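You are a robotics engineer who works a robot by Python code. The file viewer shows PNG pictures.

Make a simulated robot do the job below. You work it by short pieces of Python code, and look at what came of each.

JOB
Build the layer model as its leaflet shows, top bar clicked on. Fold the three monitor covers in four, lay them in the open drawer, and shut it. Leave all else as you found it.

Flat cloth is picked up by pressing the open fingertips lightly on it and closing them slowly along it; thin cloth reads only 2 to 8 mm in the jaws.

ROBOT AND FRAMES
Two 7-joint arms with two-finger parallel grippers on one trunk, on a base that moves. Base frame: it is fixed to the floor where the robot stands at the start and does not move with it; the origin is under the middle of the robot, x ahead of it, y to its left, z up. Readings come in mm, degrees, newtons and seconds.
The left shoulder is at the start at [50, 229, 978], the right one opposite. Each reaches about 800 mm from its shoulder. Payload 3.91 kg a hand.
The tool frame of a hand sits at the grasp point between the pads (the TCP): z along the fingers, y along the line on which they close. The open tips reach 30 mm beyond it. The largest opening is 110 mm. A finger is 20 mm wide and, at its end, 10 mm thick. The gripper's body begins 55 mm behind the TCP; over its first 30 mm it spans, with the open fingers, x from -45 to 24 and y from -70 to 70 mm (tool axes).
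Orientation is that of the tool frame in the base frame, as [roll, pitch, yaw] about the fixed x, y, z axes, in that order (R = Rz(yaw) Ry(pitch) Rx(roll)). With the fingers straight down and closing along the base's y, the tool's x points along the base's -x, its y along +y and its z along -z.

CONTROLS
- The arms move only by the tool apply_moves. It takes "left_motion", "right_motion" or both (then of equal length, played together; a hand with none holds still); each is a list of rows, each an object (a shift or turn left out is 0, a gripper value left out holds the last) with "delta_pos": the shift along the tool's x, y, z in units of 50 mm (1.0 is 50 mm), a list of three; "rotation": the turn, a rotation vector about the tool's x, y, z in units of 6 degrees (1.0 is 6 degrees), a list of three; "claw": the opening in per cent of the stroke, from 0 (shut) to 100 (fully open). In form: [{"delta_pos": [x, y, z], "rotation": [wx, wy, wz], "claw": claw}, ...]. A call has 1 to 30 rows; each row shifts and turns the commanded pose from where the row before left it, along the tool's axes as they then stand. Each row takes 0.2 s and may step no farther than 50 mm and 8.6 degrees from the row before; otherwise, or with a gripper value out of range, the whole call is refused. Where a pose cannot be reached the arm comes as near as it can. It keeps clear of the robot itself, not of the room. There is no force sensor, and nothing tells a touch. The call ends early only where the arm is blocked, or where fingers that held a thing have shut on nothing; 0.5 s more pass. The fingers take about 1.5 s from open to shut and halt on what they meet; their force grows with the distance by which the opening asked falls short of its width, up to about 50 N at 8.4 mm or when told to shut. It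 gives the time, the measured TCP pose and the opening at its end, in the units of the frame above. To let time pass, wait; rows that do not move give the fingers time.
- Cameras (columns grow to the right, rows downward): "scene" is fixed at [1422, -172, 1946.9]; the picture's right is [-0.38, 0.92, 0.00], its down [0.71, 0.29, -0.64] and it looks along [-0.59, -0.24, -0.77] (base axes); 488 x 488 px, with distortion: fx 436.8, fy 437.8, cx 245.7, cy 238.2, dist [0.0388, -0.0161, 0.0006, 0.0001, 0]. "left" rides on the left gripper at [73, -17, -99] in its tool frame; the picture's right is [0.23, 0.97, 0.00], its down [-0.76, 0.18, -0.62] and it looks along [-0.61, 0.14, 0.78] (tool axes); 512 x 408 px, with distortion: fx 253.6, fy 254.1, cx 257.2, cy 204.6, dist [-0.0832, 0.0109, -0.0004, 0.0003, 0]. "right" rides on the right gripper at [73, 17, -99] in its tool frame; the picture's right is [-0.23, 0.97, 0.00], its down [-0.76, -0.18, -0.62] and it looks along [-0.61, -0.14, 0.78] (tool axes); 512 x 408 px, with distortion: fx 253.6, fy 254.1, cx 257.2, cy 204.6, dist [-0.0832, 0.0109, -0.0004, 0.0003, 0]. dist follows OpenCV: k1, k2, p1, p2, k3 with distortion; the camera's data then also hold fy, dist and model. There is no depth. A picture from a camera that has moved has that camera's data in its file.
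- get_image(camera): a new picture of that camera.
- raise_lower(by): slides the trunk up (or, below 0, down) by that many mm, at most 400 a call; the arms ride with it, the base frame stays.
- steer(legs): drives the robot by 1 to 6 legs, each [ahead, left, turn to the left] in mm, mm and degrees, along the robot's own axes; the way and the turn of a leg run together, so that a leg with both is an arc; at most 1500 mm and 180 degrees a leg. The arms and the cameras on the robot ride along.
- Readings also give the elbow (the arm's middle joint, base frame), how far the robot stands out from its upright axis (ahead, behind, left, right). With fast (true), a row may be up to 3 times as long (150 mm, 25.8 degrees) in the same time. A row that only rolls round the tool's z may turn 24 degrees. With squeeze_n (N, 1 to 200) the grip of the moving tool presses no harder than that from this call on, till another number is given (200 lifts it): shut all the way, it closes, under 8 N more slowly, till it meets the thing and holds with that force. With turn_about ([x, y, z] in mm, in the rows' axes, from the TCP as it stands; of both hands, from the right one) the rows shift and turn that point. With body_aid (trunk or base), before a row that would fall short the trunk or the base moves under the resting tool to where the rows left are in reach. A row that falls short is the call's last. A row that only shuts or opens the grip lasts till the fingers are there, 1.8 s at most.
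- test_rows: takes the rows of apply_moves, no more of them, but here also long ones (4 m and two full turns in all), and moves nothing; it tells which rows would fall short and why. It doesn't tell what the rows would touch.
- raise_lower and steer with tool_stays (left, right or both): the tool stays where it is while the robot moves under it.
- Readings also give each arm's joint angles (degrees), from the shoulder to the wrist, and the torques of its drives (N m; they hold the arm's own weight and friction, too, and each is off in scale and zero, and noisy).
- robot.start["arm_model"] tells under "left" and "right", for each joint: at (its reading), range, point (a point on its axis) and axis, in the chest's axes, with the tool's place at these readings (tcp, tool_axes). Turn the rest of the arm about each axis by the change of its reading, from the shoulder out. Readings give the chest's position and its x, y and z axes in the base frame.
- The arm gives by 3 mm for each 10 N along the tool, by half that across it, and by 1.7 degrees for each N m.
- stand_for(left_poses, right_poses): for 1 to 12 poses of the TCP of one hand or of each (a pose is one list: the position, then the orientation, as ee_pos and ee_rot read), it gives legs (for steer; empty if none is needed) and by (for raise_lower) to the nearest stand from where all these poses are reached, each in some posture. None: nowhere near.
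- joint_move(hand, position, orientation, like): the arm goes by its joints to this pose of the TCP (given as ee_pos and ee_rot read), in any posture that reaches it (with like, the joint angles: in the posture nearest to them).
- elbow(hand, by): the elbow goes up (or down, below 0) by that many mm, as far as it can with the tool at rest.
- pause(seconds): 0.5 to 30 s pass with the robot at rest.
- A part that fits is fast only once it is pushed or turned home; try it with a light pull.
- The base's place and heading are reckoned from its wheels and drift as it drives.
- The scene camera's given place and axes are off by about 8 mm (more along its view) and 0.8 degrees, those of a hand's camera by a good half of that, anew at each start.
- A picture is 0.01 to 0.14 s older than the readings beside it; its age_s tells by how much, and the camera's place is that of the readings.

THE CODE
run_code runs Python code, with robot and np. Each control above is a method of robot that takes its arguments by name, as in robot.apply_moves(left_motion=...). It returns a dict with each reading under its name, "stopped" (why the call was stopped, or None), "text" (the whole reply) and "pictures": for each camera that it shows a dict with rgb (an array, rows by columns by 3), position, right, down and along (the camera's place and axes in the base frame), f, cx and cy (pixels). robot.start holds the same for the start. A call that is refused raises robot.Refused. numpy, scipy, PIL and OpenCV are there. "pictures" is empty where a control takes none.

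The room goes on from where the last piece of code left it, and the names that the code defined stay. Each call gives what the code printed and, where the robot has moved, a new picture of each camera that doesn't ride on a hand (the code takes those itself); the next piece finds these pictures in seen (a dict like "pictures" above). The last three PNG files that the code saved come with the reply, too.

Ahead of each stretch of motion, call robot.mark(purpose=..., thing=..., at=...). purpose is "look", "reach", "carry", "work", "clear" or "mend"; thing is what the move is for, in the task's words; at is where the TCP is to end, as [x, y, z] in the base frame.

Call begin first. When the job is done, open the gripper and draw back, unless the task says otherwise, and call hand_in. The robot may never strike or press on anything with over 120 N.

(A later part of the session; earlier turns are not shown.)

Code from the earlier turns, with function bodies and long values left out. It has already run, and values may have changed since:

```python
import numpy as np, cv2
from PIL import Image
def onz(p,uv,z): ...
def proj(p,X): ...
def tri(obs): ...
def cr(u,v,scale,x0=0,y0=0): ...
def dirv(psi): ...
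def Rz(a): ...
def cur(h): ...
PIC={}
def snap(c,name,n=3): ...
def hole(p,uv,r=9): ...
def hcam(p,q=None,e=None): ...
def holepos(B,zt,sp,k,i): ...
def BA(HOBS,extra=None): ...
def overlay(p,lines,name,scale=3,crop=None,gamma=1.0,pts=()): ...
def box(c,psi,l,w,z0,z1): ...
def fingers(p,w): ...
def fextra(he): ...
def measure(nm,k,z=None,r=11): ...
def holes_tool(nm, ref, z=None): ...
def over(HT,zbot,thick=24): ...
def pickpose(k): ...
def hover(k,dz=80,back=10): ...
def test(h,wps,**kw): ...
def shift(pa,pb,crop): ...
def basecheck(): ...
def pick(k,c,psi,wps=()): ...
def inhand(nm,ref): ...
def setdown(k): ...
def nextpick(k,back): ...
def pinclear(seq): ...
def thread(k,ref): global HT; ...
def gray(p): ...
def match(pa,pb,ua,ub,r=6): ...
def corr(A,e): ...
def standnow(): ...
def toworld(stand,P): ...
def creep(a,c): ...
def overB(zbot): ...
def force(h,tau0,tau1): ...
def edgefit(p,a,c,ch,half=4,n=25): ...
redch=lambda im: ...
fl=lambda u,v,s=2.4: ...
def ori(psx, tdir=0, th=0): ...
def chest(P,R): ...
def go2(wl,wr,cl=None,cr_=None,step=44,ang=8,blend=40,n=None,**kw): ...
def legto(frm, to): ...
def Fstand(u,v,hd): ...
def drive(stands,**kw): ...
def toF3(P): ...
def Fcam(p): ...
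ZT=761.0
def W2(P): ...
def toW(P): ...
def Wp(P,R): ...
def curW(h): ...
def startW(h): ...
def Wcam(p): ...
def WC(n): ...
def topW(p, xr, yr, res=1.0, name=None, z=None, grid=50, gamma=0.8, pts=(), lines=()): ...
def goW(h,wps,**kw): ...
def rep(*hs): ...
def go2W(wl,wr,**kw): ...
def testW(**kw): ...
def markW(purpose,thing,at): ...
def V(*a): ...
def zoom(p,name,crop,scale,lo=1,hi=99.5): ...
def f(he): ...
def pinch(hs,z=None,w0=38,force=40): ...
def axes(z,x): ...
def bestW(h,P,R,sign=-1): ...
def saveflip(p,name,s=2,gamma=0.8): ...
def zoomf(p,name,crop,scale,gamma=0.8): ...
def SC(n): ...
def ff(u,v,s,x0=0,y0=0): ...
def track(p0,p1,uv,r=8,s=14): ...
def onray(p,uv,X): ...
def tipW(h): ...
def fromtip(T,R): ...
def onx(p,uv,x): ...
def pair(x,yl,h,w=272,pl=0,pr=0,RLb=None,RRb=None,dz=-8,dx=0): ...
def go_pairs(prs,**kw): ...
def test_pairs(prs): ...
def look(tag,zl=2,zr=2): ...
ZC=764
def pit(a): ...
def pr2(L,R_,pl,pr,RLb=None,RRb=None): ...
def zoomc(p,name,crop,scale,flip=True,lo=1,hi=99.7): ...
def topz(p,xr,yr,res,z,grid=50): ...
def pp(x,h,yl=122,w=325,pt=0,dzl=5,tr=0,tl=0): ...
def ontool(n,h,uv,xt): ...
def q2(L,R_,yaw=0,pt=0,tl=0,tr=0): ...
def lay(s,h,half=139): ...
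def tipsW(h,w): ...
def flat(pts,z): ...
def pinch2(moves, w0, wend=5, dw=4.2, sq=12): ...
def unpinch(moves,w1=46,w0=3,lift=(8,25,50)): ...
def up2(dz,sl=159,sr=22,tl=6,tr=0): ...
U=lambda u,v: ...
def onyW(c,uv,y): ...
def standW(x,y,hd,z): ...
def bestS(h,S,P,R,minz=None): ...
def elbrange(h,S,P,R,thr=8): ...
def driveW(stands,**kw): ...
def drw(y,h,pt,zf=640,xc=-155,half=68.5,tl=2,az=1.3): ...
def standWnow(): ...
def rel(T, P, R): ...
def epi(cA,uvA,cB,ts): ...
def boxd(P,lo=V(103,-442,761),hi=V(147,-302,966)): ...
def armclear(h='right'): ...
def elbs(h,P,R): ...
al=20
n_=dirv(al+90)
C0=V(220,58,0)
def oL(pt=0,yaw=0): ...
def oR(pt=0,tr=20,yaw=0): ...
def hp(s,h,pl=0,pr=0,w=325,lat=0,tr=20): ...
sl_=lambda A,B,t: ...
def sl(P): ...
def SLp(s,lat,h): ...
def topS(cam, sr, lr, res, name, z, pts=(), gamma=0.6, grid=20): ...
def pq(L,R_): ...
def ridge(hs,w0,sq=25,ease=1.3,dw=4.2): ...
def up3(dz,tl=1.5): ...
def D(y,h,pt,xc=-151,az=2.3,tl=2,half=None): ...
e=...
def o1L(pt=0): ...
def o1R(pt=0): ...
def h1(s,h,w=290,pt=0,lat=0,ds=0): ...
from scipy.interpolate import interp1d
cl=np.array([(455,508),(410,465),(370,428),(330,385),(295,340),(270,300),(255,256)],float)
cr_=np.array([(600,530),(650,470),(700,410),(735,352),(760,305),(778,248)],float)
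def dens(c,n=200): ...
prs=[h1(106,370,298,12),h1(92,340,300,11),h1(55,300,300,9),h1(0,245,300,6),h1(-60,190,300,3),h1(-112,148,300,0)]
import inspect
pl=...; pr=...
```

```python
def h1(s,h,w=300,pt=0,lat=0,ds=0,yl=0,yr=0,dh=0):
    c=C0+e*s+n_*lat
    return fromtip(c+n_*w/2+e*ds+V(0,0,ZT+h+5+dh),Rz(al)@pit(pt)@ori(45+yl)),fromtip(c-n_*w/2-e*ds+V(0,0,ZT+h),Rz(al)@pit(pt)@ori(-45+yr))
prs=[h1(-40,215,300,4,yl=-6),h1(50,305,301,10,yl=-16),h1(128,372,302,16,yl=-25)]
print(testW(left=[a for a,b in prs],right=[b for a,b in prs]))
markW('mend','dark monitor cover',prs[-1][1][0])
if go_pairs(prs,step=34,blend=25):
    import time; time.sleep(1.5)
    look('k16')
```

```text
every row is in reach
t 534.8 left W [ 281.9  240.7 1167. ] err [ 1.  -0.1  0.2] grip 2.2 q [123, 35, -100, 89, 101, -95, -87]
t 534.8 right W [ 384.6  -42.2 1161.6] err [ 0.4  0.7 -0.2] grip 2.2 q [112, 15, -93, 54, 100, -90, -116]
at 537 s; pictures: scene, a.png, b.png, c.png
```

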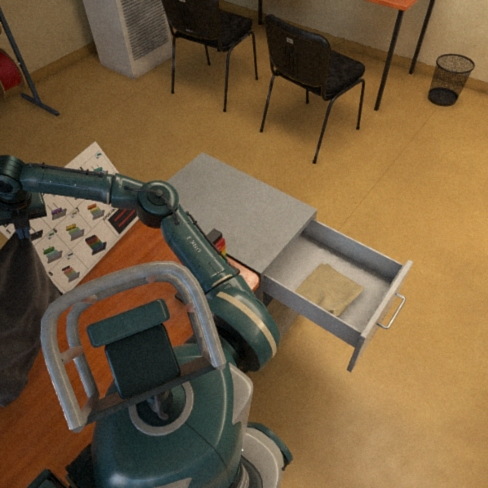

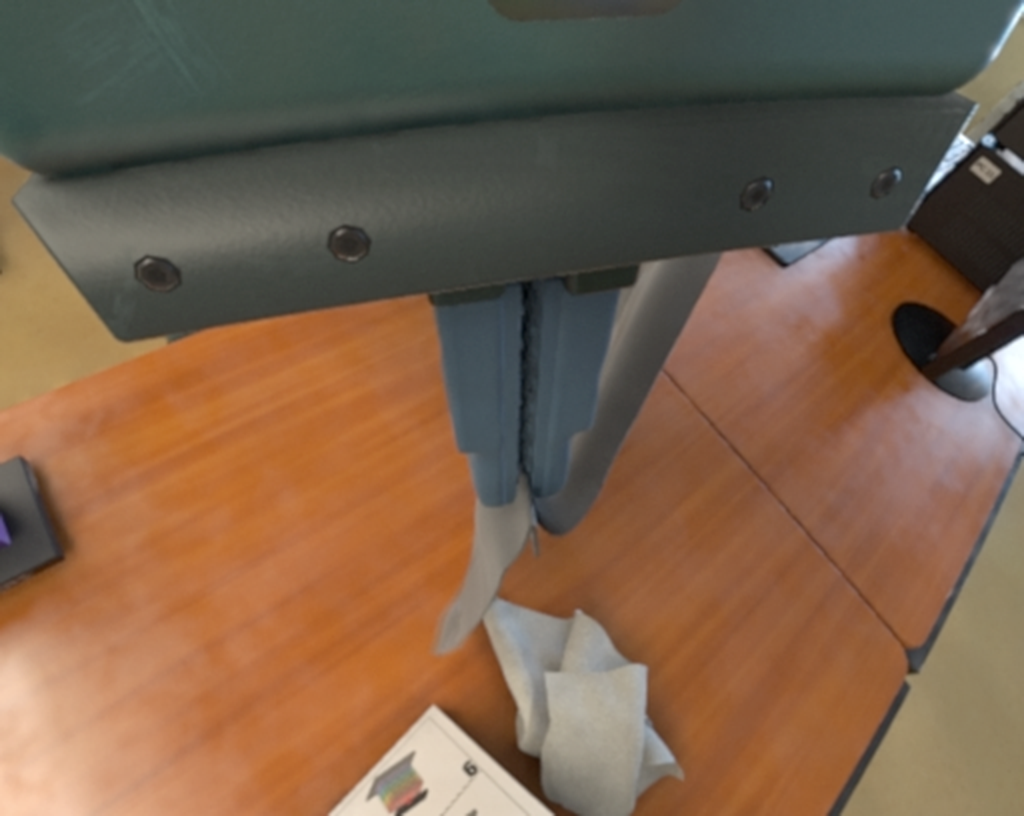

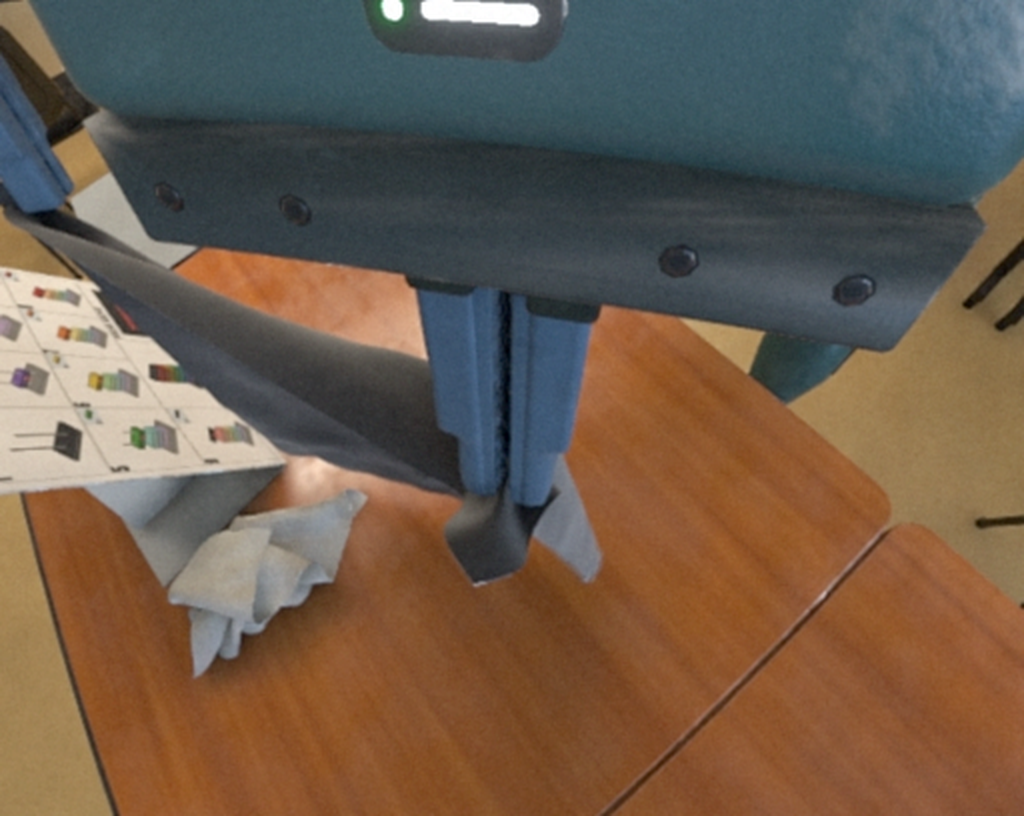

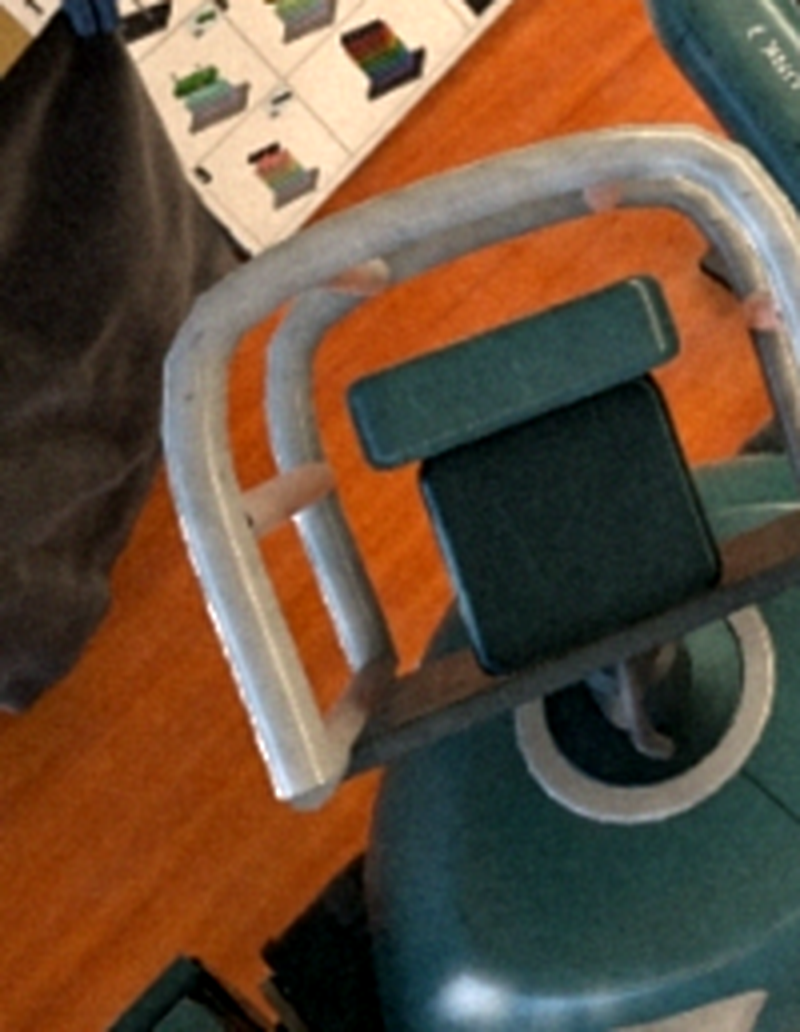

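```python
look('k17')
pl=WC('k17l'); pr=WC('k17r'); ps=SC('k17s')
for z in (10,30,50):
    print(z,sl(onz(pl,ff(590,582,2),ZT+z)),sl(onz(pl,ff(601,560,2),ZT+z)),sl(onz(pr,ff(437,655,2),ZT+z)),sl(onz(pl,ff(285,452,2),ZT+z)),sl(onz(ps,cr(15,712,4,0,230),ZT+z)))
zoomf(PIC['k17l'],'b.png',(200,210,340,320),7,0.6)
```

```text
10 [112. 170.  10.] [ 88. 169.  10.] [ 160. -165.   10.] [ 169. -199.   10.] [147. 151.  10.]
30 [113. 171.  30.] [ 91. 170.  30.] [ 158. -167.   30.] [ 168. -184.   30.] [135. 154.  30.]
50 [115. 172.  50.] [ 94. 171.  50.] [ 157. -169.   50.] [ 168. -168.   50.] [122. 158.  50.]
at 537 s; pictures: a.png, c.png, b.png
```

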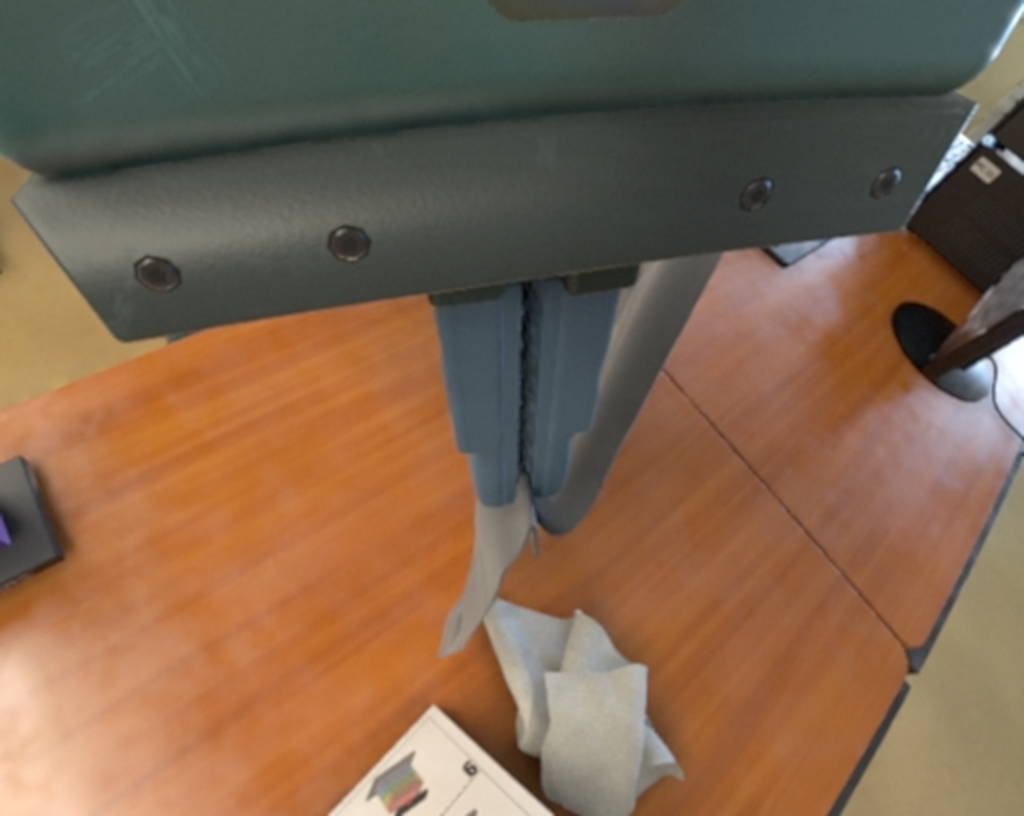

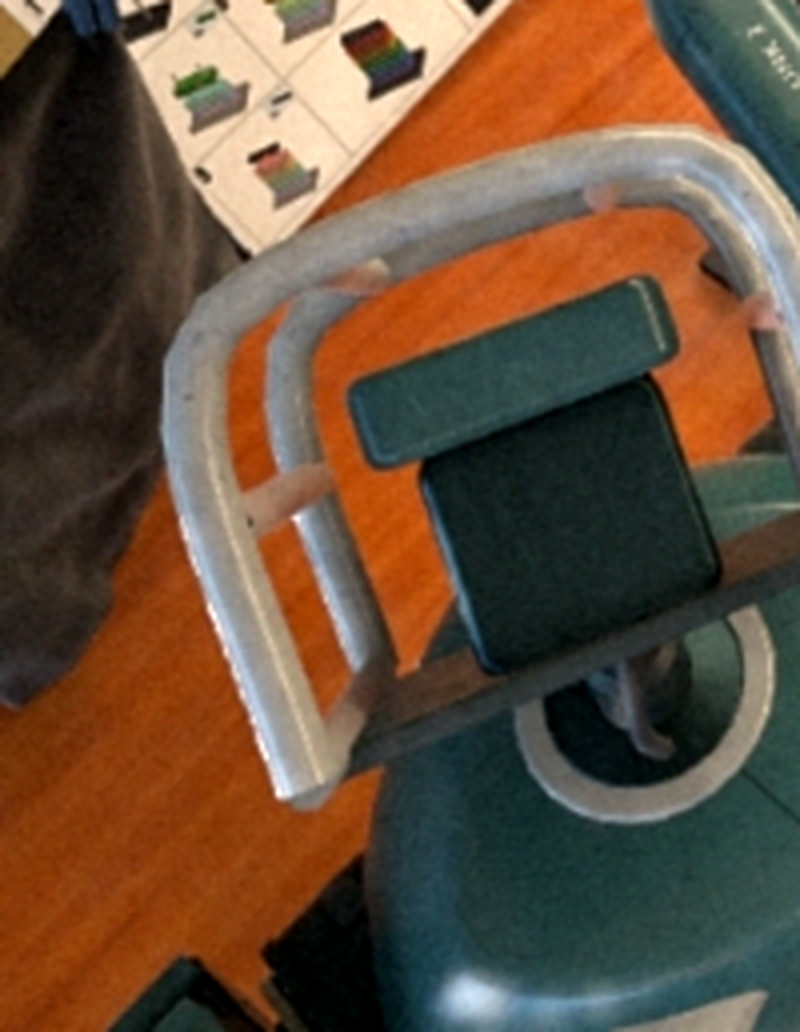

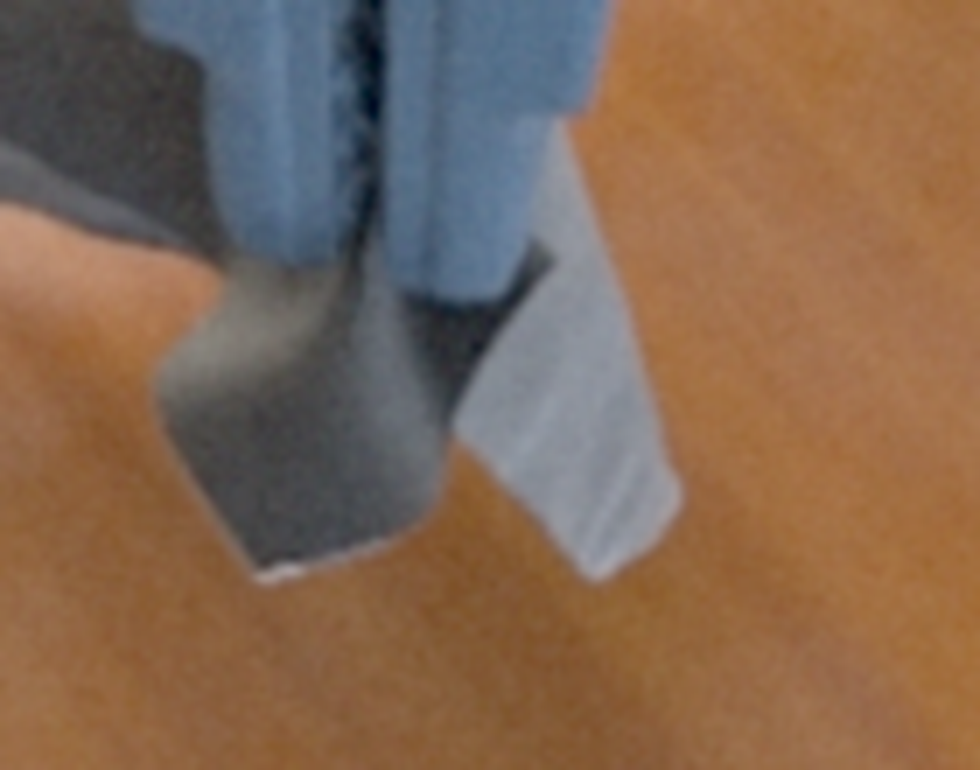

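```python
prs=[h1(130,342,302,16,lat=14,yl=-25),h1(105,324,302,15,lat=10,yl=-25),h1(50,303,302,12,lat=-8,yl=-25),h1(0,270,302,9,lat=-12,yl=-22),h1(-68,207,301,4,lat=-12,yl=-14),h1(-130,150,300,0,lat=-12,yl=-5)]
print(testW(left=[a for a,b in prs],right=[b for a,b in prs]))
markW('work','dark monitor cover',prs[-1][1][0])
def tops(tag,sr=(-180,140),lr=(-230,230),z=None):
    pl=WC(tag+'l'); pr=WC(tag+'r')
    a=topS(pl,sr,lr,0.5,None,z or ZC,gamma=0.6); b=topS(pr,sr,lr,0.5,None,z or ZC,gamma=0.7)
    Image.fromarray(np.vstack([a,b])).save('c.png')
if go_pairs(prs,step=26,blend=20):
    print(armclear('right'))
    look('k18'); tops('k18')
```

```text
every row is in reach
t 541.0 left W [ 51.3 143.5 945.6] err [ 0.6  0.3 -0.4] grip 2.2 q [108, 30, -109, 134, 94, -72, -18]
t 541.0 right W [ 153.8 -138.5  940.3] err [ 0.5  0.2 -0.7] grip 2.2 q [100, 53, -105, 121, 91, -81, -88]
(array([  18., -402., 1177.]), 161)
at 541 s; pictures: scene, a.png, b.png, c.png
```

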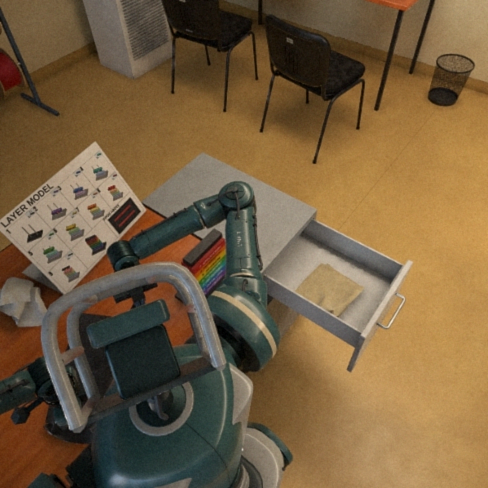

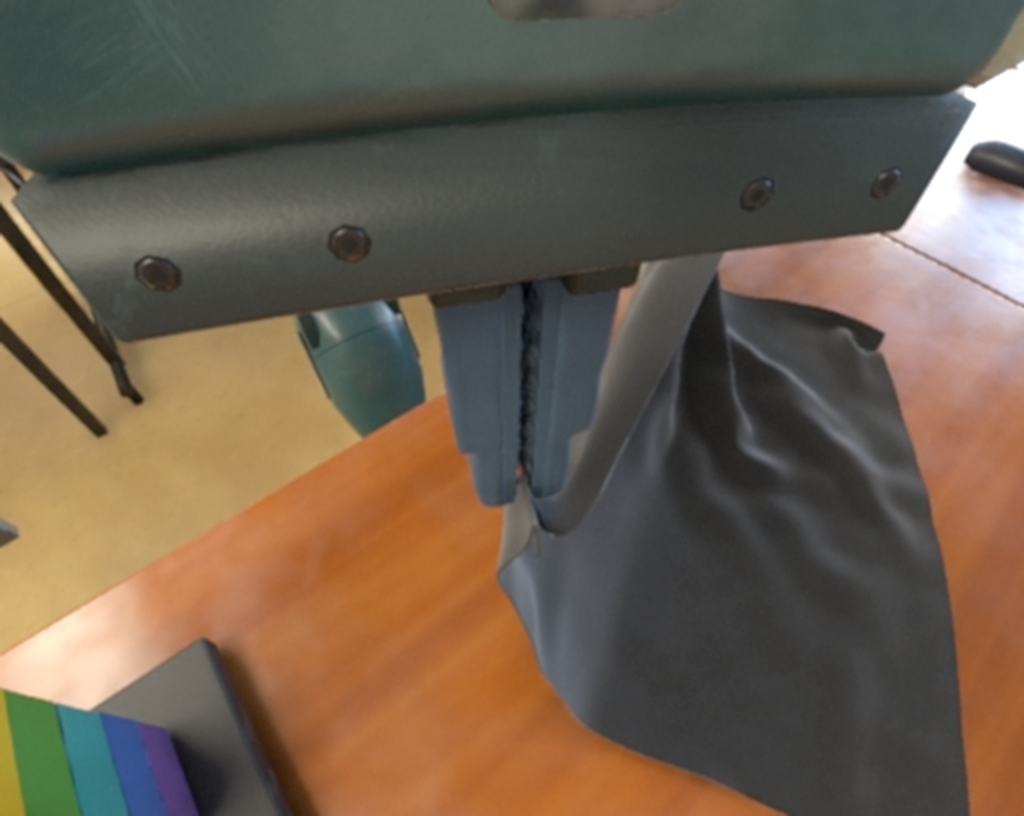

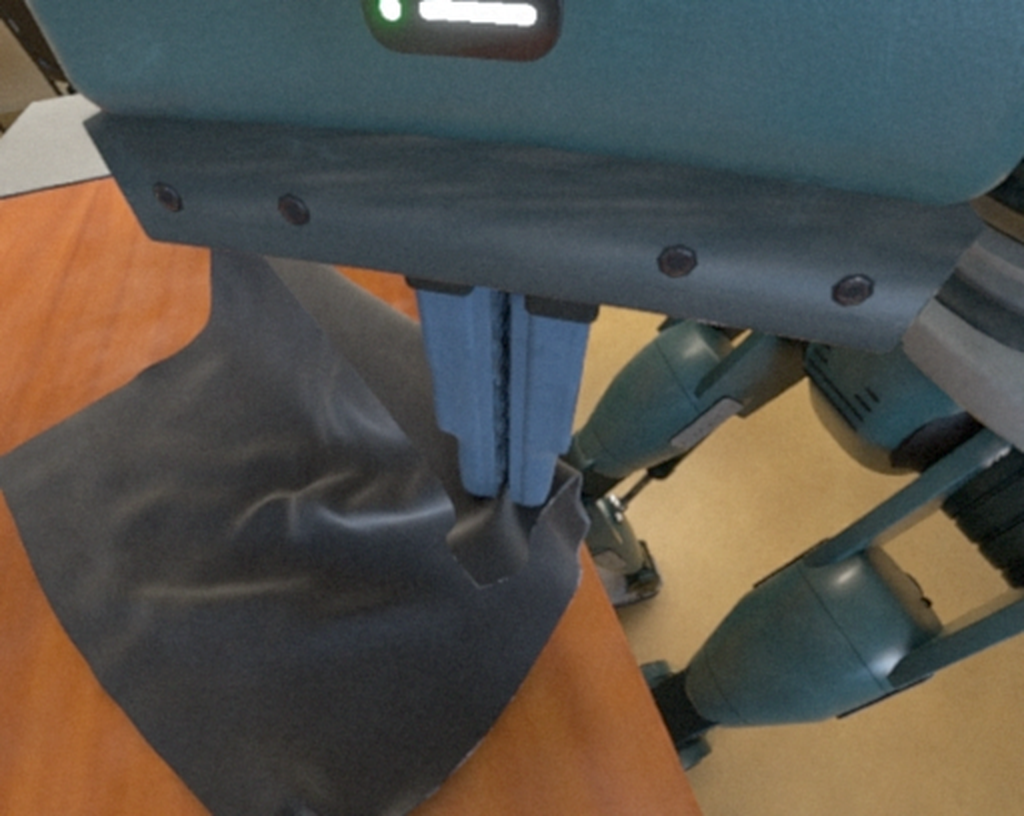

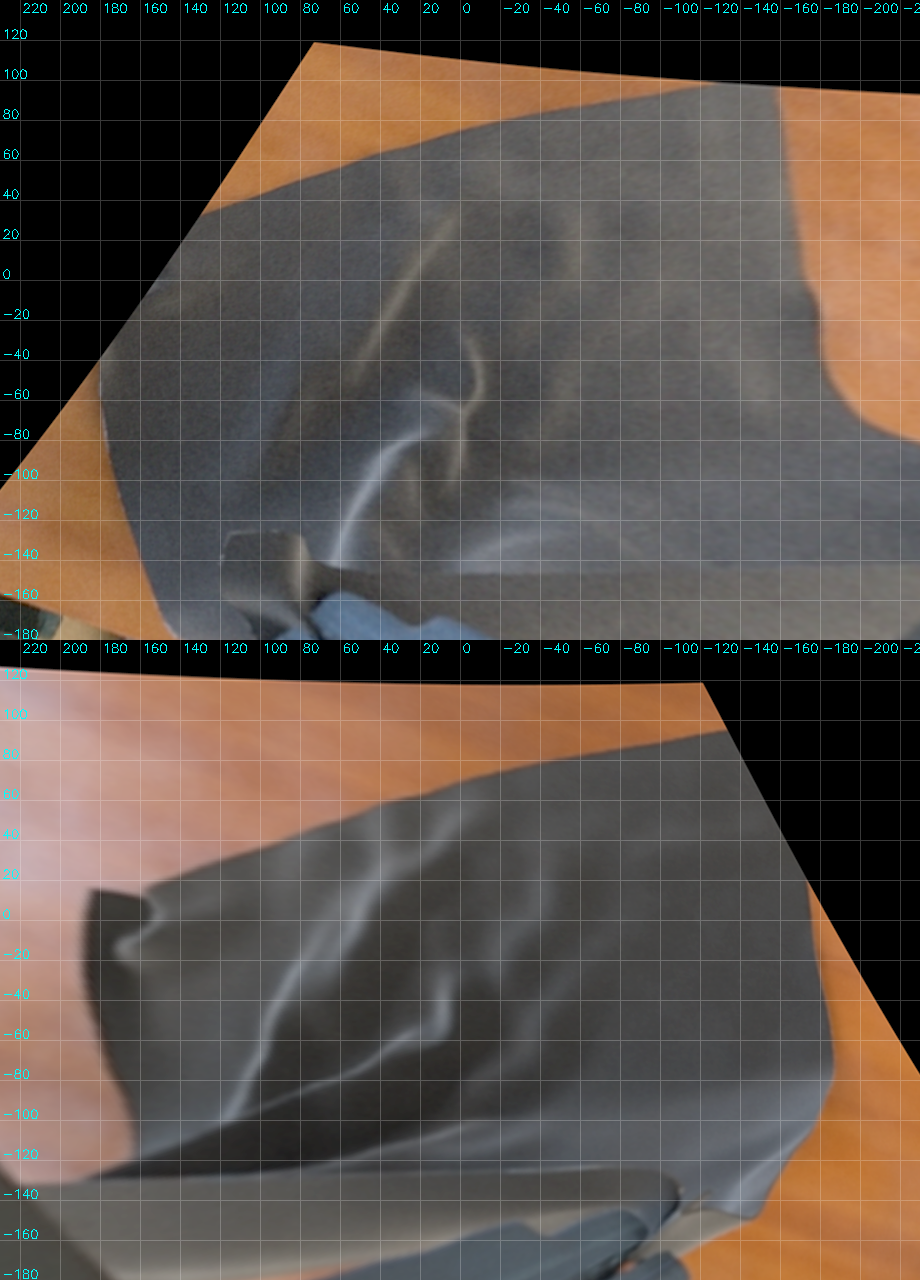

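```python
Cfar=SLp(67,10,0); al=32.0; e=dirv(al); n_=dirv(al+90); C0=Cfar-e*96; C0[2]=0
print(C0,[sl(tipW(h)) for h in ('left','right')])
prs=[h1(-102,165,302,0,lat=8,ds=14,yl=-10),h1(-106,178,303,0,lat=0,yl=-12)]
print(testW(left=[a for a,b in prs],right=[b for a,b in prs]),prs[-1][0][0],prs[-1][1][0])
markW('work','dark monitor cover',prs[-1][1][0])
if go_pairs(prs,step=20,blend=20):
    print(armclear('right'))
    look('k19'); tops('k19',(-160,160))
```

```text
[198.1  39.4   0. ] [array([-70., 166., 155.]), array([-132., -127.,  150.])]
every row is in reach [ 28.  111.7 974. ] [ 188.5 -145.2  969. ]
t 542.8 left W [ 28.7 112.5 974.1] err [0.7 0.8 0.1] grip 2.2 q [110, 23, -103, 134, 100, -74, -7]
t 542.8 right W [ 189.  -144.1  968.7] err [ 0.4  1.1 -0.3] grip 2.2 q [102, 51, -103, 113, 96, -84, -106]
(array([  26., -395., 1189.]), 181)
at 543 s; pictures: scene, a.png, b.png, c.png
```

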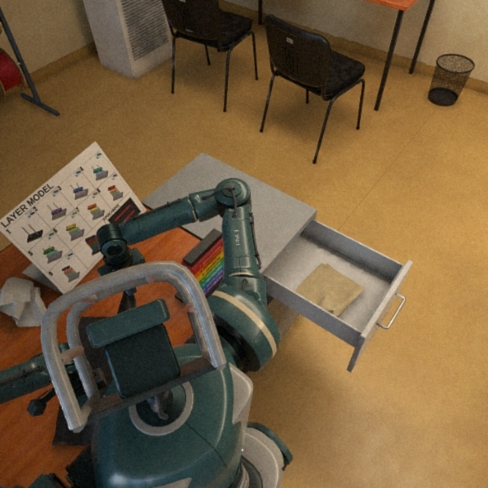

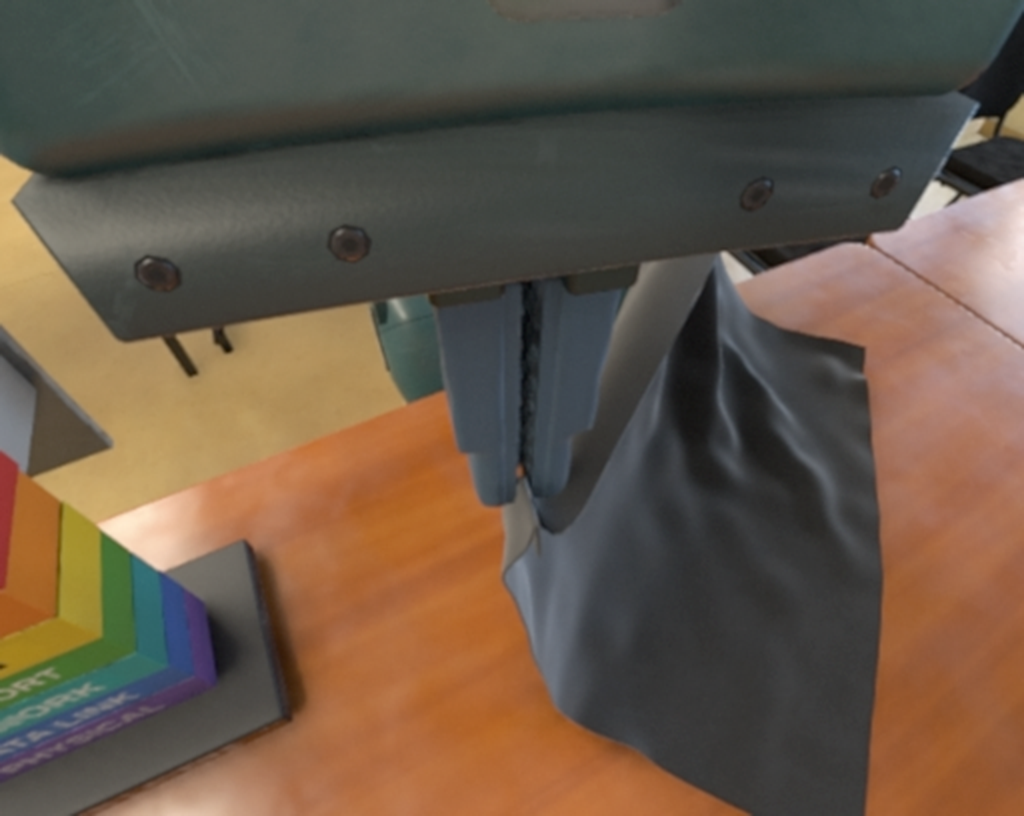

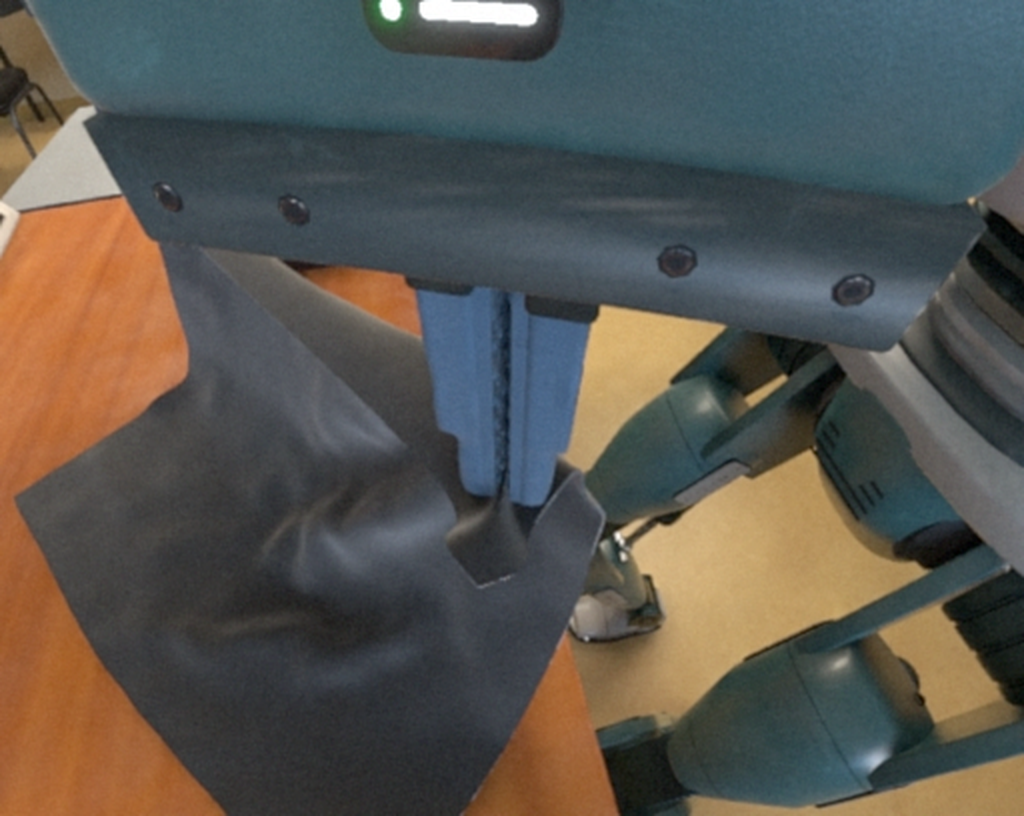

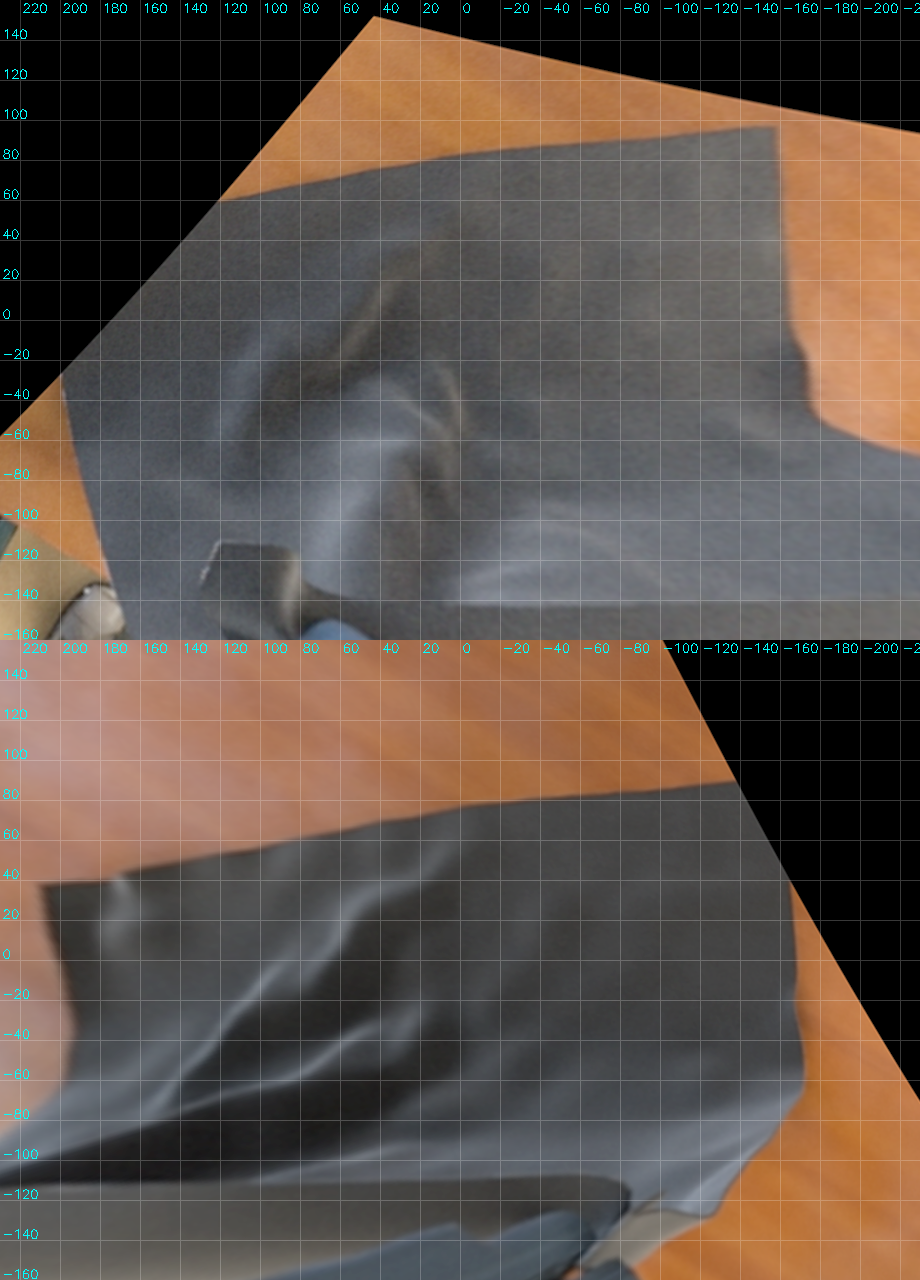

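```python
p=snap('left','k20l',5); zoomf(p,'a.png',(190,180,350,340),6,0.5)
p=snap('scene','k20s',6); zoom(p,'b.png',(0,340,140,488),7,lo=0.5,hi=80)
ps=SC('k20s'); print(proj(ps,[tipW('left'),SLp(38,210,0),SLp(-106,151,0),SLp(-40,195,0)]))
p=snap('right','k20r',5); zoomf(p,'c.png',(300,110,460,270),6,0.55)
```

```text
[[ 98.3 404.3]
 [ 53.9 449.8]
 [116.8 429.2]
 [ 86.3 445.7]]
at 543 s; pictures: a.png, b.png, c.png
```

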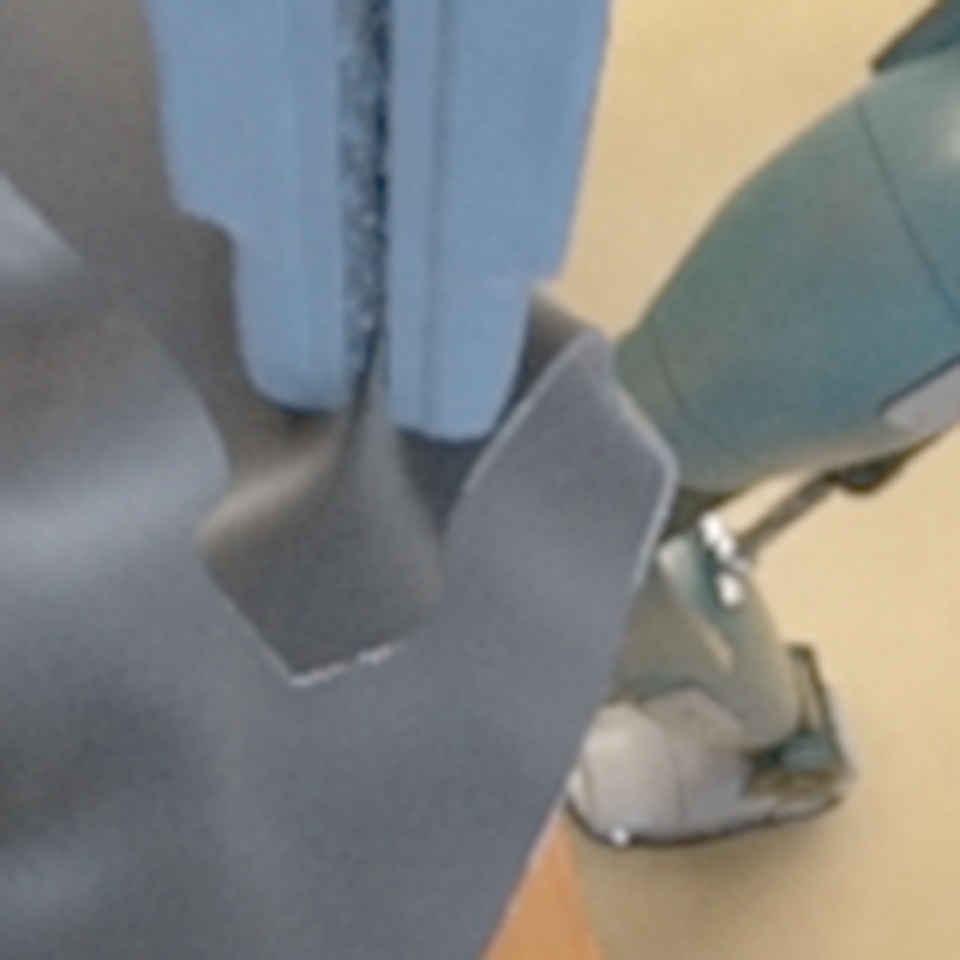

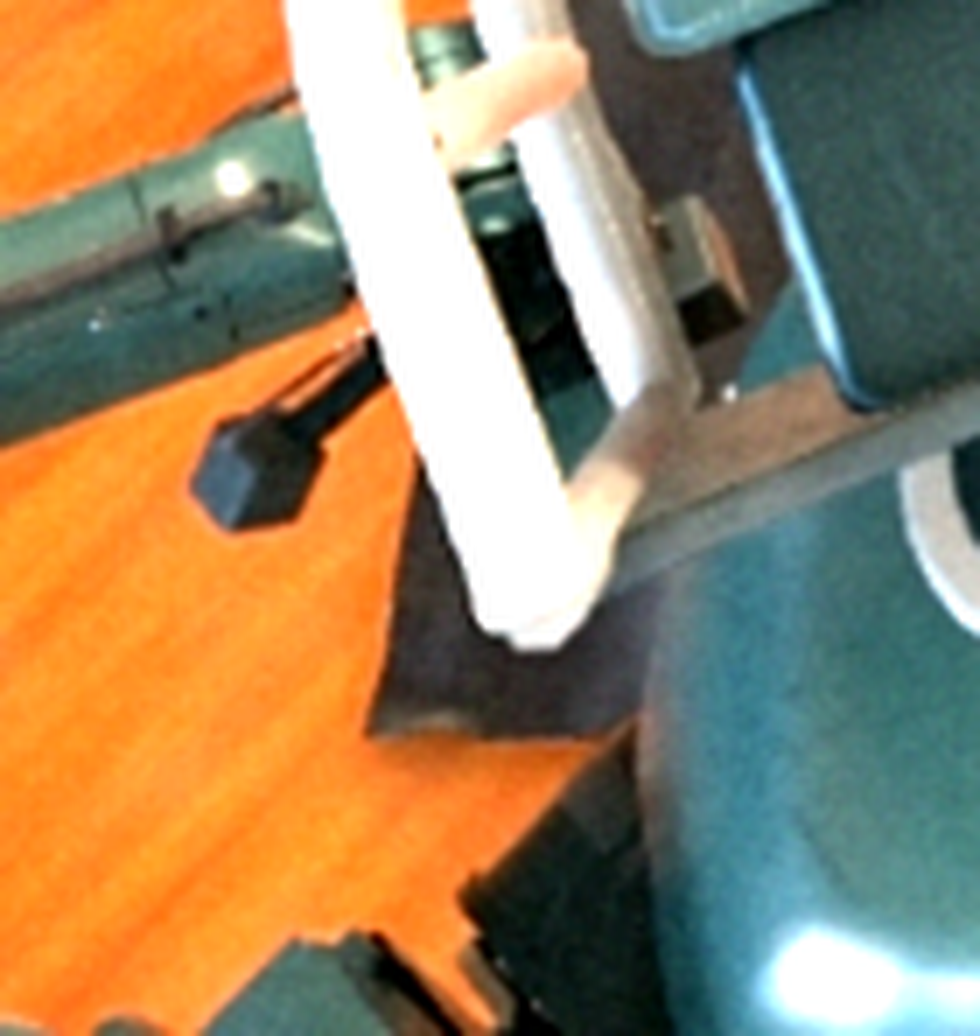

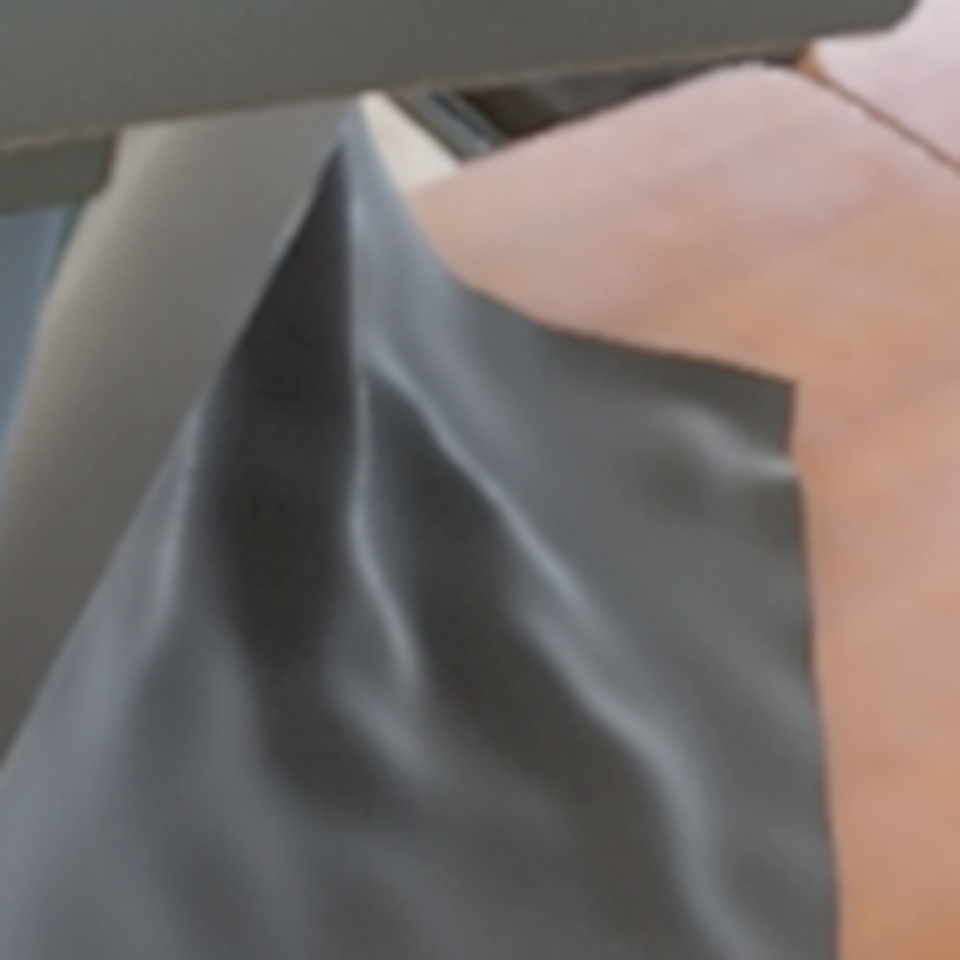

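```python
pl=WC('k20l'); pr=WC('k20r')
cR=np.array([ff(u,v,6,300,110) for u,v in [(795,380),(670,352),(550,325),(480,295),(440,260),(400,180),(365,100)]])
cL=np.array([ff(465,815,2),ff(520,715,2),ff(570,620,2)]+[ff(u,v,6,190,180) for u,v in [(620,660),(675,470),(590,335)]])
def match(pa,ca,pb,cb):
    out=[]
    for uv in ca:
        bs=min(((np.abs(tri([(pa,uv),(pb,w)])[1]).sum(),tuple(w)) for w in dens(cb,120)))
        X,_=tri([(pa,uv),(pb,np.array(bs[1]))]); out.append(X); print(np.round(uv),round(bs[0],1),sl(X))
    return np.array(out)
match(pr,cR,pl,cL); print(); match(pl,cL,pr,cR)
print(sl(tipW('left')),sl(pl['position']))
for uv in cL[3:]: print([tuple(sl(onz(pl,uv,ZT+z))) for z in (60,120,160,190)])
```

```text
[ 79. 234.] 78.1 [  2. 196.  16.]
[100. 239.] 36.2 [-14. 200.   5.]
[120. 243.] 0.7 [-31. 200.  -2.]
[131. 248.] 0.3 [-54. 195.   4.]
[138. 254.] 0.6 [-69. 191.  13.]
[145. 267.] 0.7 [-88. 188.  37.]
[151. 281.] 0.6 [-105.  184.   60.]

[279.  -0.] 0.3 [-28. 201.  -2.]
[251.  50.] 0.6 [-78. 189.  23.]
[226.  97.] 17.7 [-111.  180.   65.]
[218. 117.] 39.5 [-119.  173.   73.]
[209. 149.] 71.8 [-128.  160.   90.]
[223. 172.] 78.3 [-127.  139.  104.]
[-106.  151.  183.] [-50. 207. 313.]
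[(np.float64(-141.0), np.float64(172.0), np.float64(60.0)), (np.float64(-119.0), np.float64(180.0), np.float64(120.0)), (np.float64(-105.0), np.float64(186.0), np.float64(160.0)), (np.float64(-94.0), np.float64(190.0), np.float64(190.0))]
[(np.float64(-175.0), np.float64(156.0), np.float64(60.0)), (np.float64(-145.0), np.float64(168.0), np.float64(120.0)), (np.float64(-125.0), np.float64(176.0), np.float64(160.0)), (np.float64(-111.0), np.float64(182.0), np.float64(190.0))]
[(np.float64(-185.0), np.float64(126.0), np.float64(60.0)), (np.float64(-153.0), np.float64(145.0), np.float64(120.0)), (np.float64(-132.0), np.float64(158.0), np.float64(160.0)), (np.float64(-116.0), np.float64(168.0), np.float64(190.0))]
at 543 s; pictures: none, as the robot has not moved
```

```python
al=20.0; e=dirv(al); n_=dirv(al+90); C0=V(220,58,0)
prs=[h1(-55,235,302,4,lat=-18,ds=-20,yl=8,yr=2),h1(40,312,302,10,lat=-8,ds=-6,yl=20,yr=-6),h1(125,368,302,16,lat=0,yl=30,yr=-12)]
print(testW(left=[a for a,b in prs],right=[b for a,b in prs]))
markW('mend','dark monitor cover',prs[-1][1][0])
if go_pairs(prs,step=34,blend=25):
    time.sleep(2.0)
    look('k21')
```

```text
every row is in reach
t 546.0 left W [ 279.8  241.  1163.2] err [1.7 1.2 0.4] grip 2.2 q [124, 35, -101, 90, 102, -94, -32]
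t 546.0 right W [ 381.   -42.4 1157.2] err [-0.4  1.6 -0.6] grip 2.2 q [112, 16, -93, 56, 100, -89, -103]
at 549 s; pictures: scene, a.png, b.png, c.png
```

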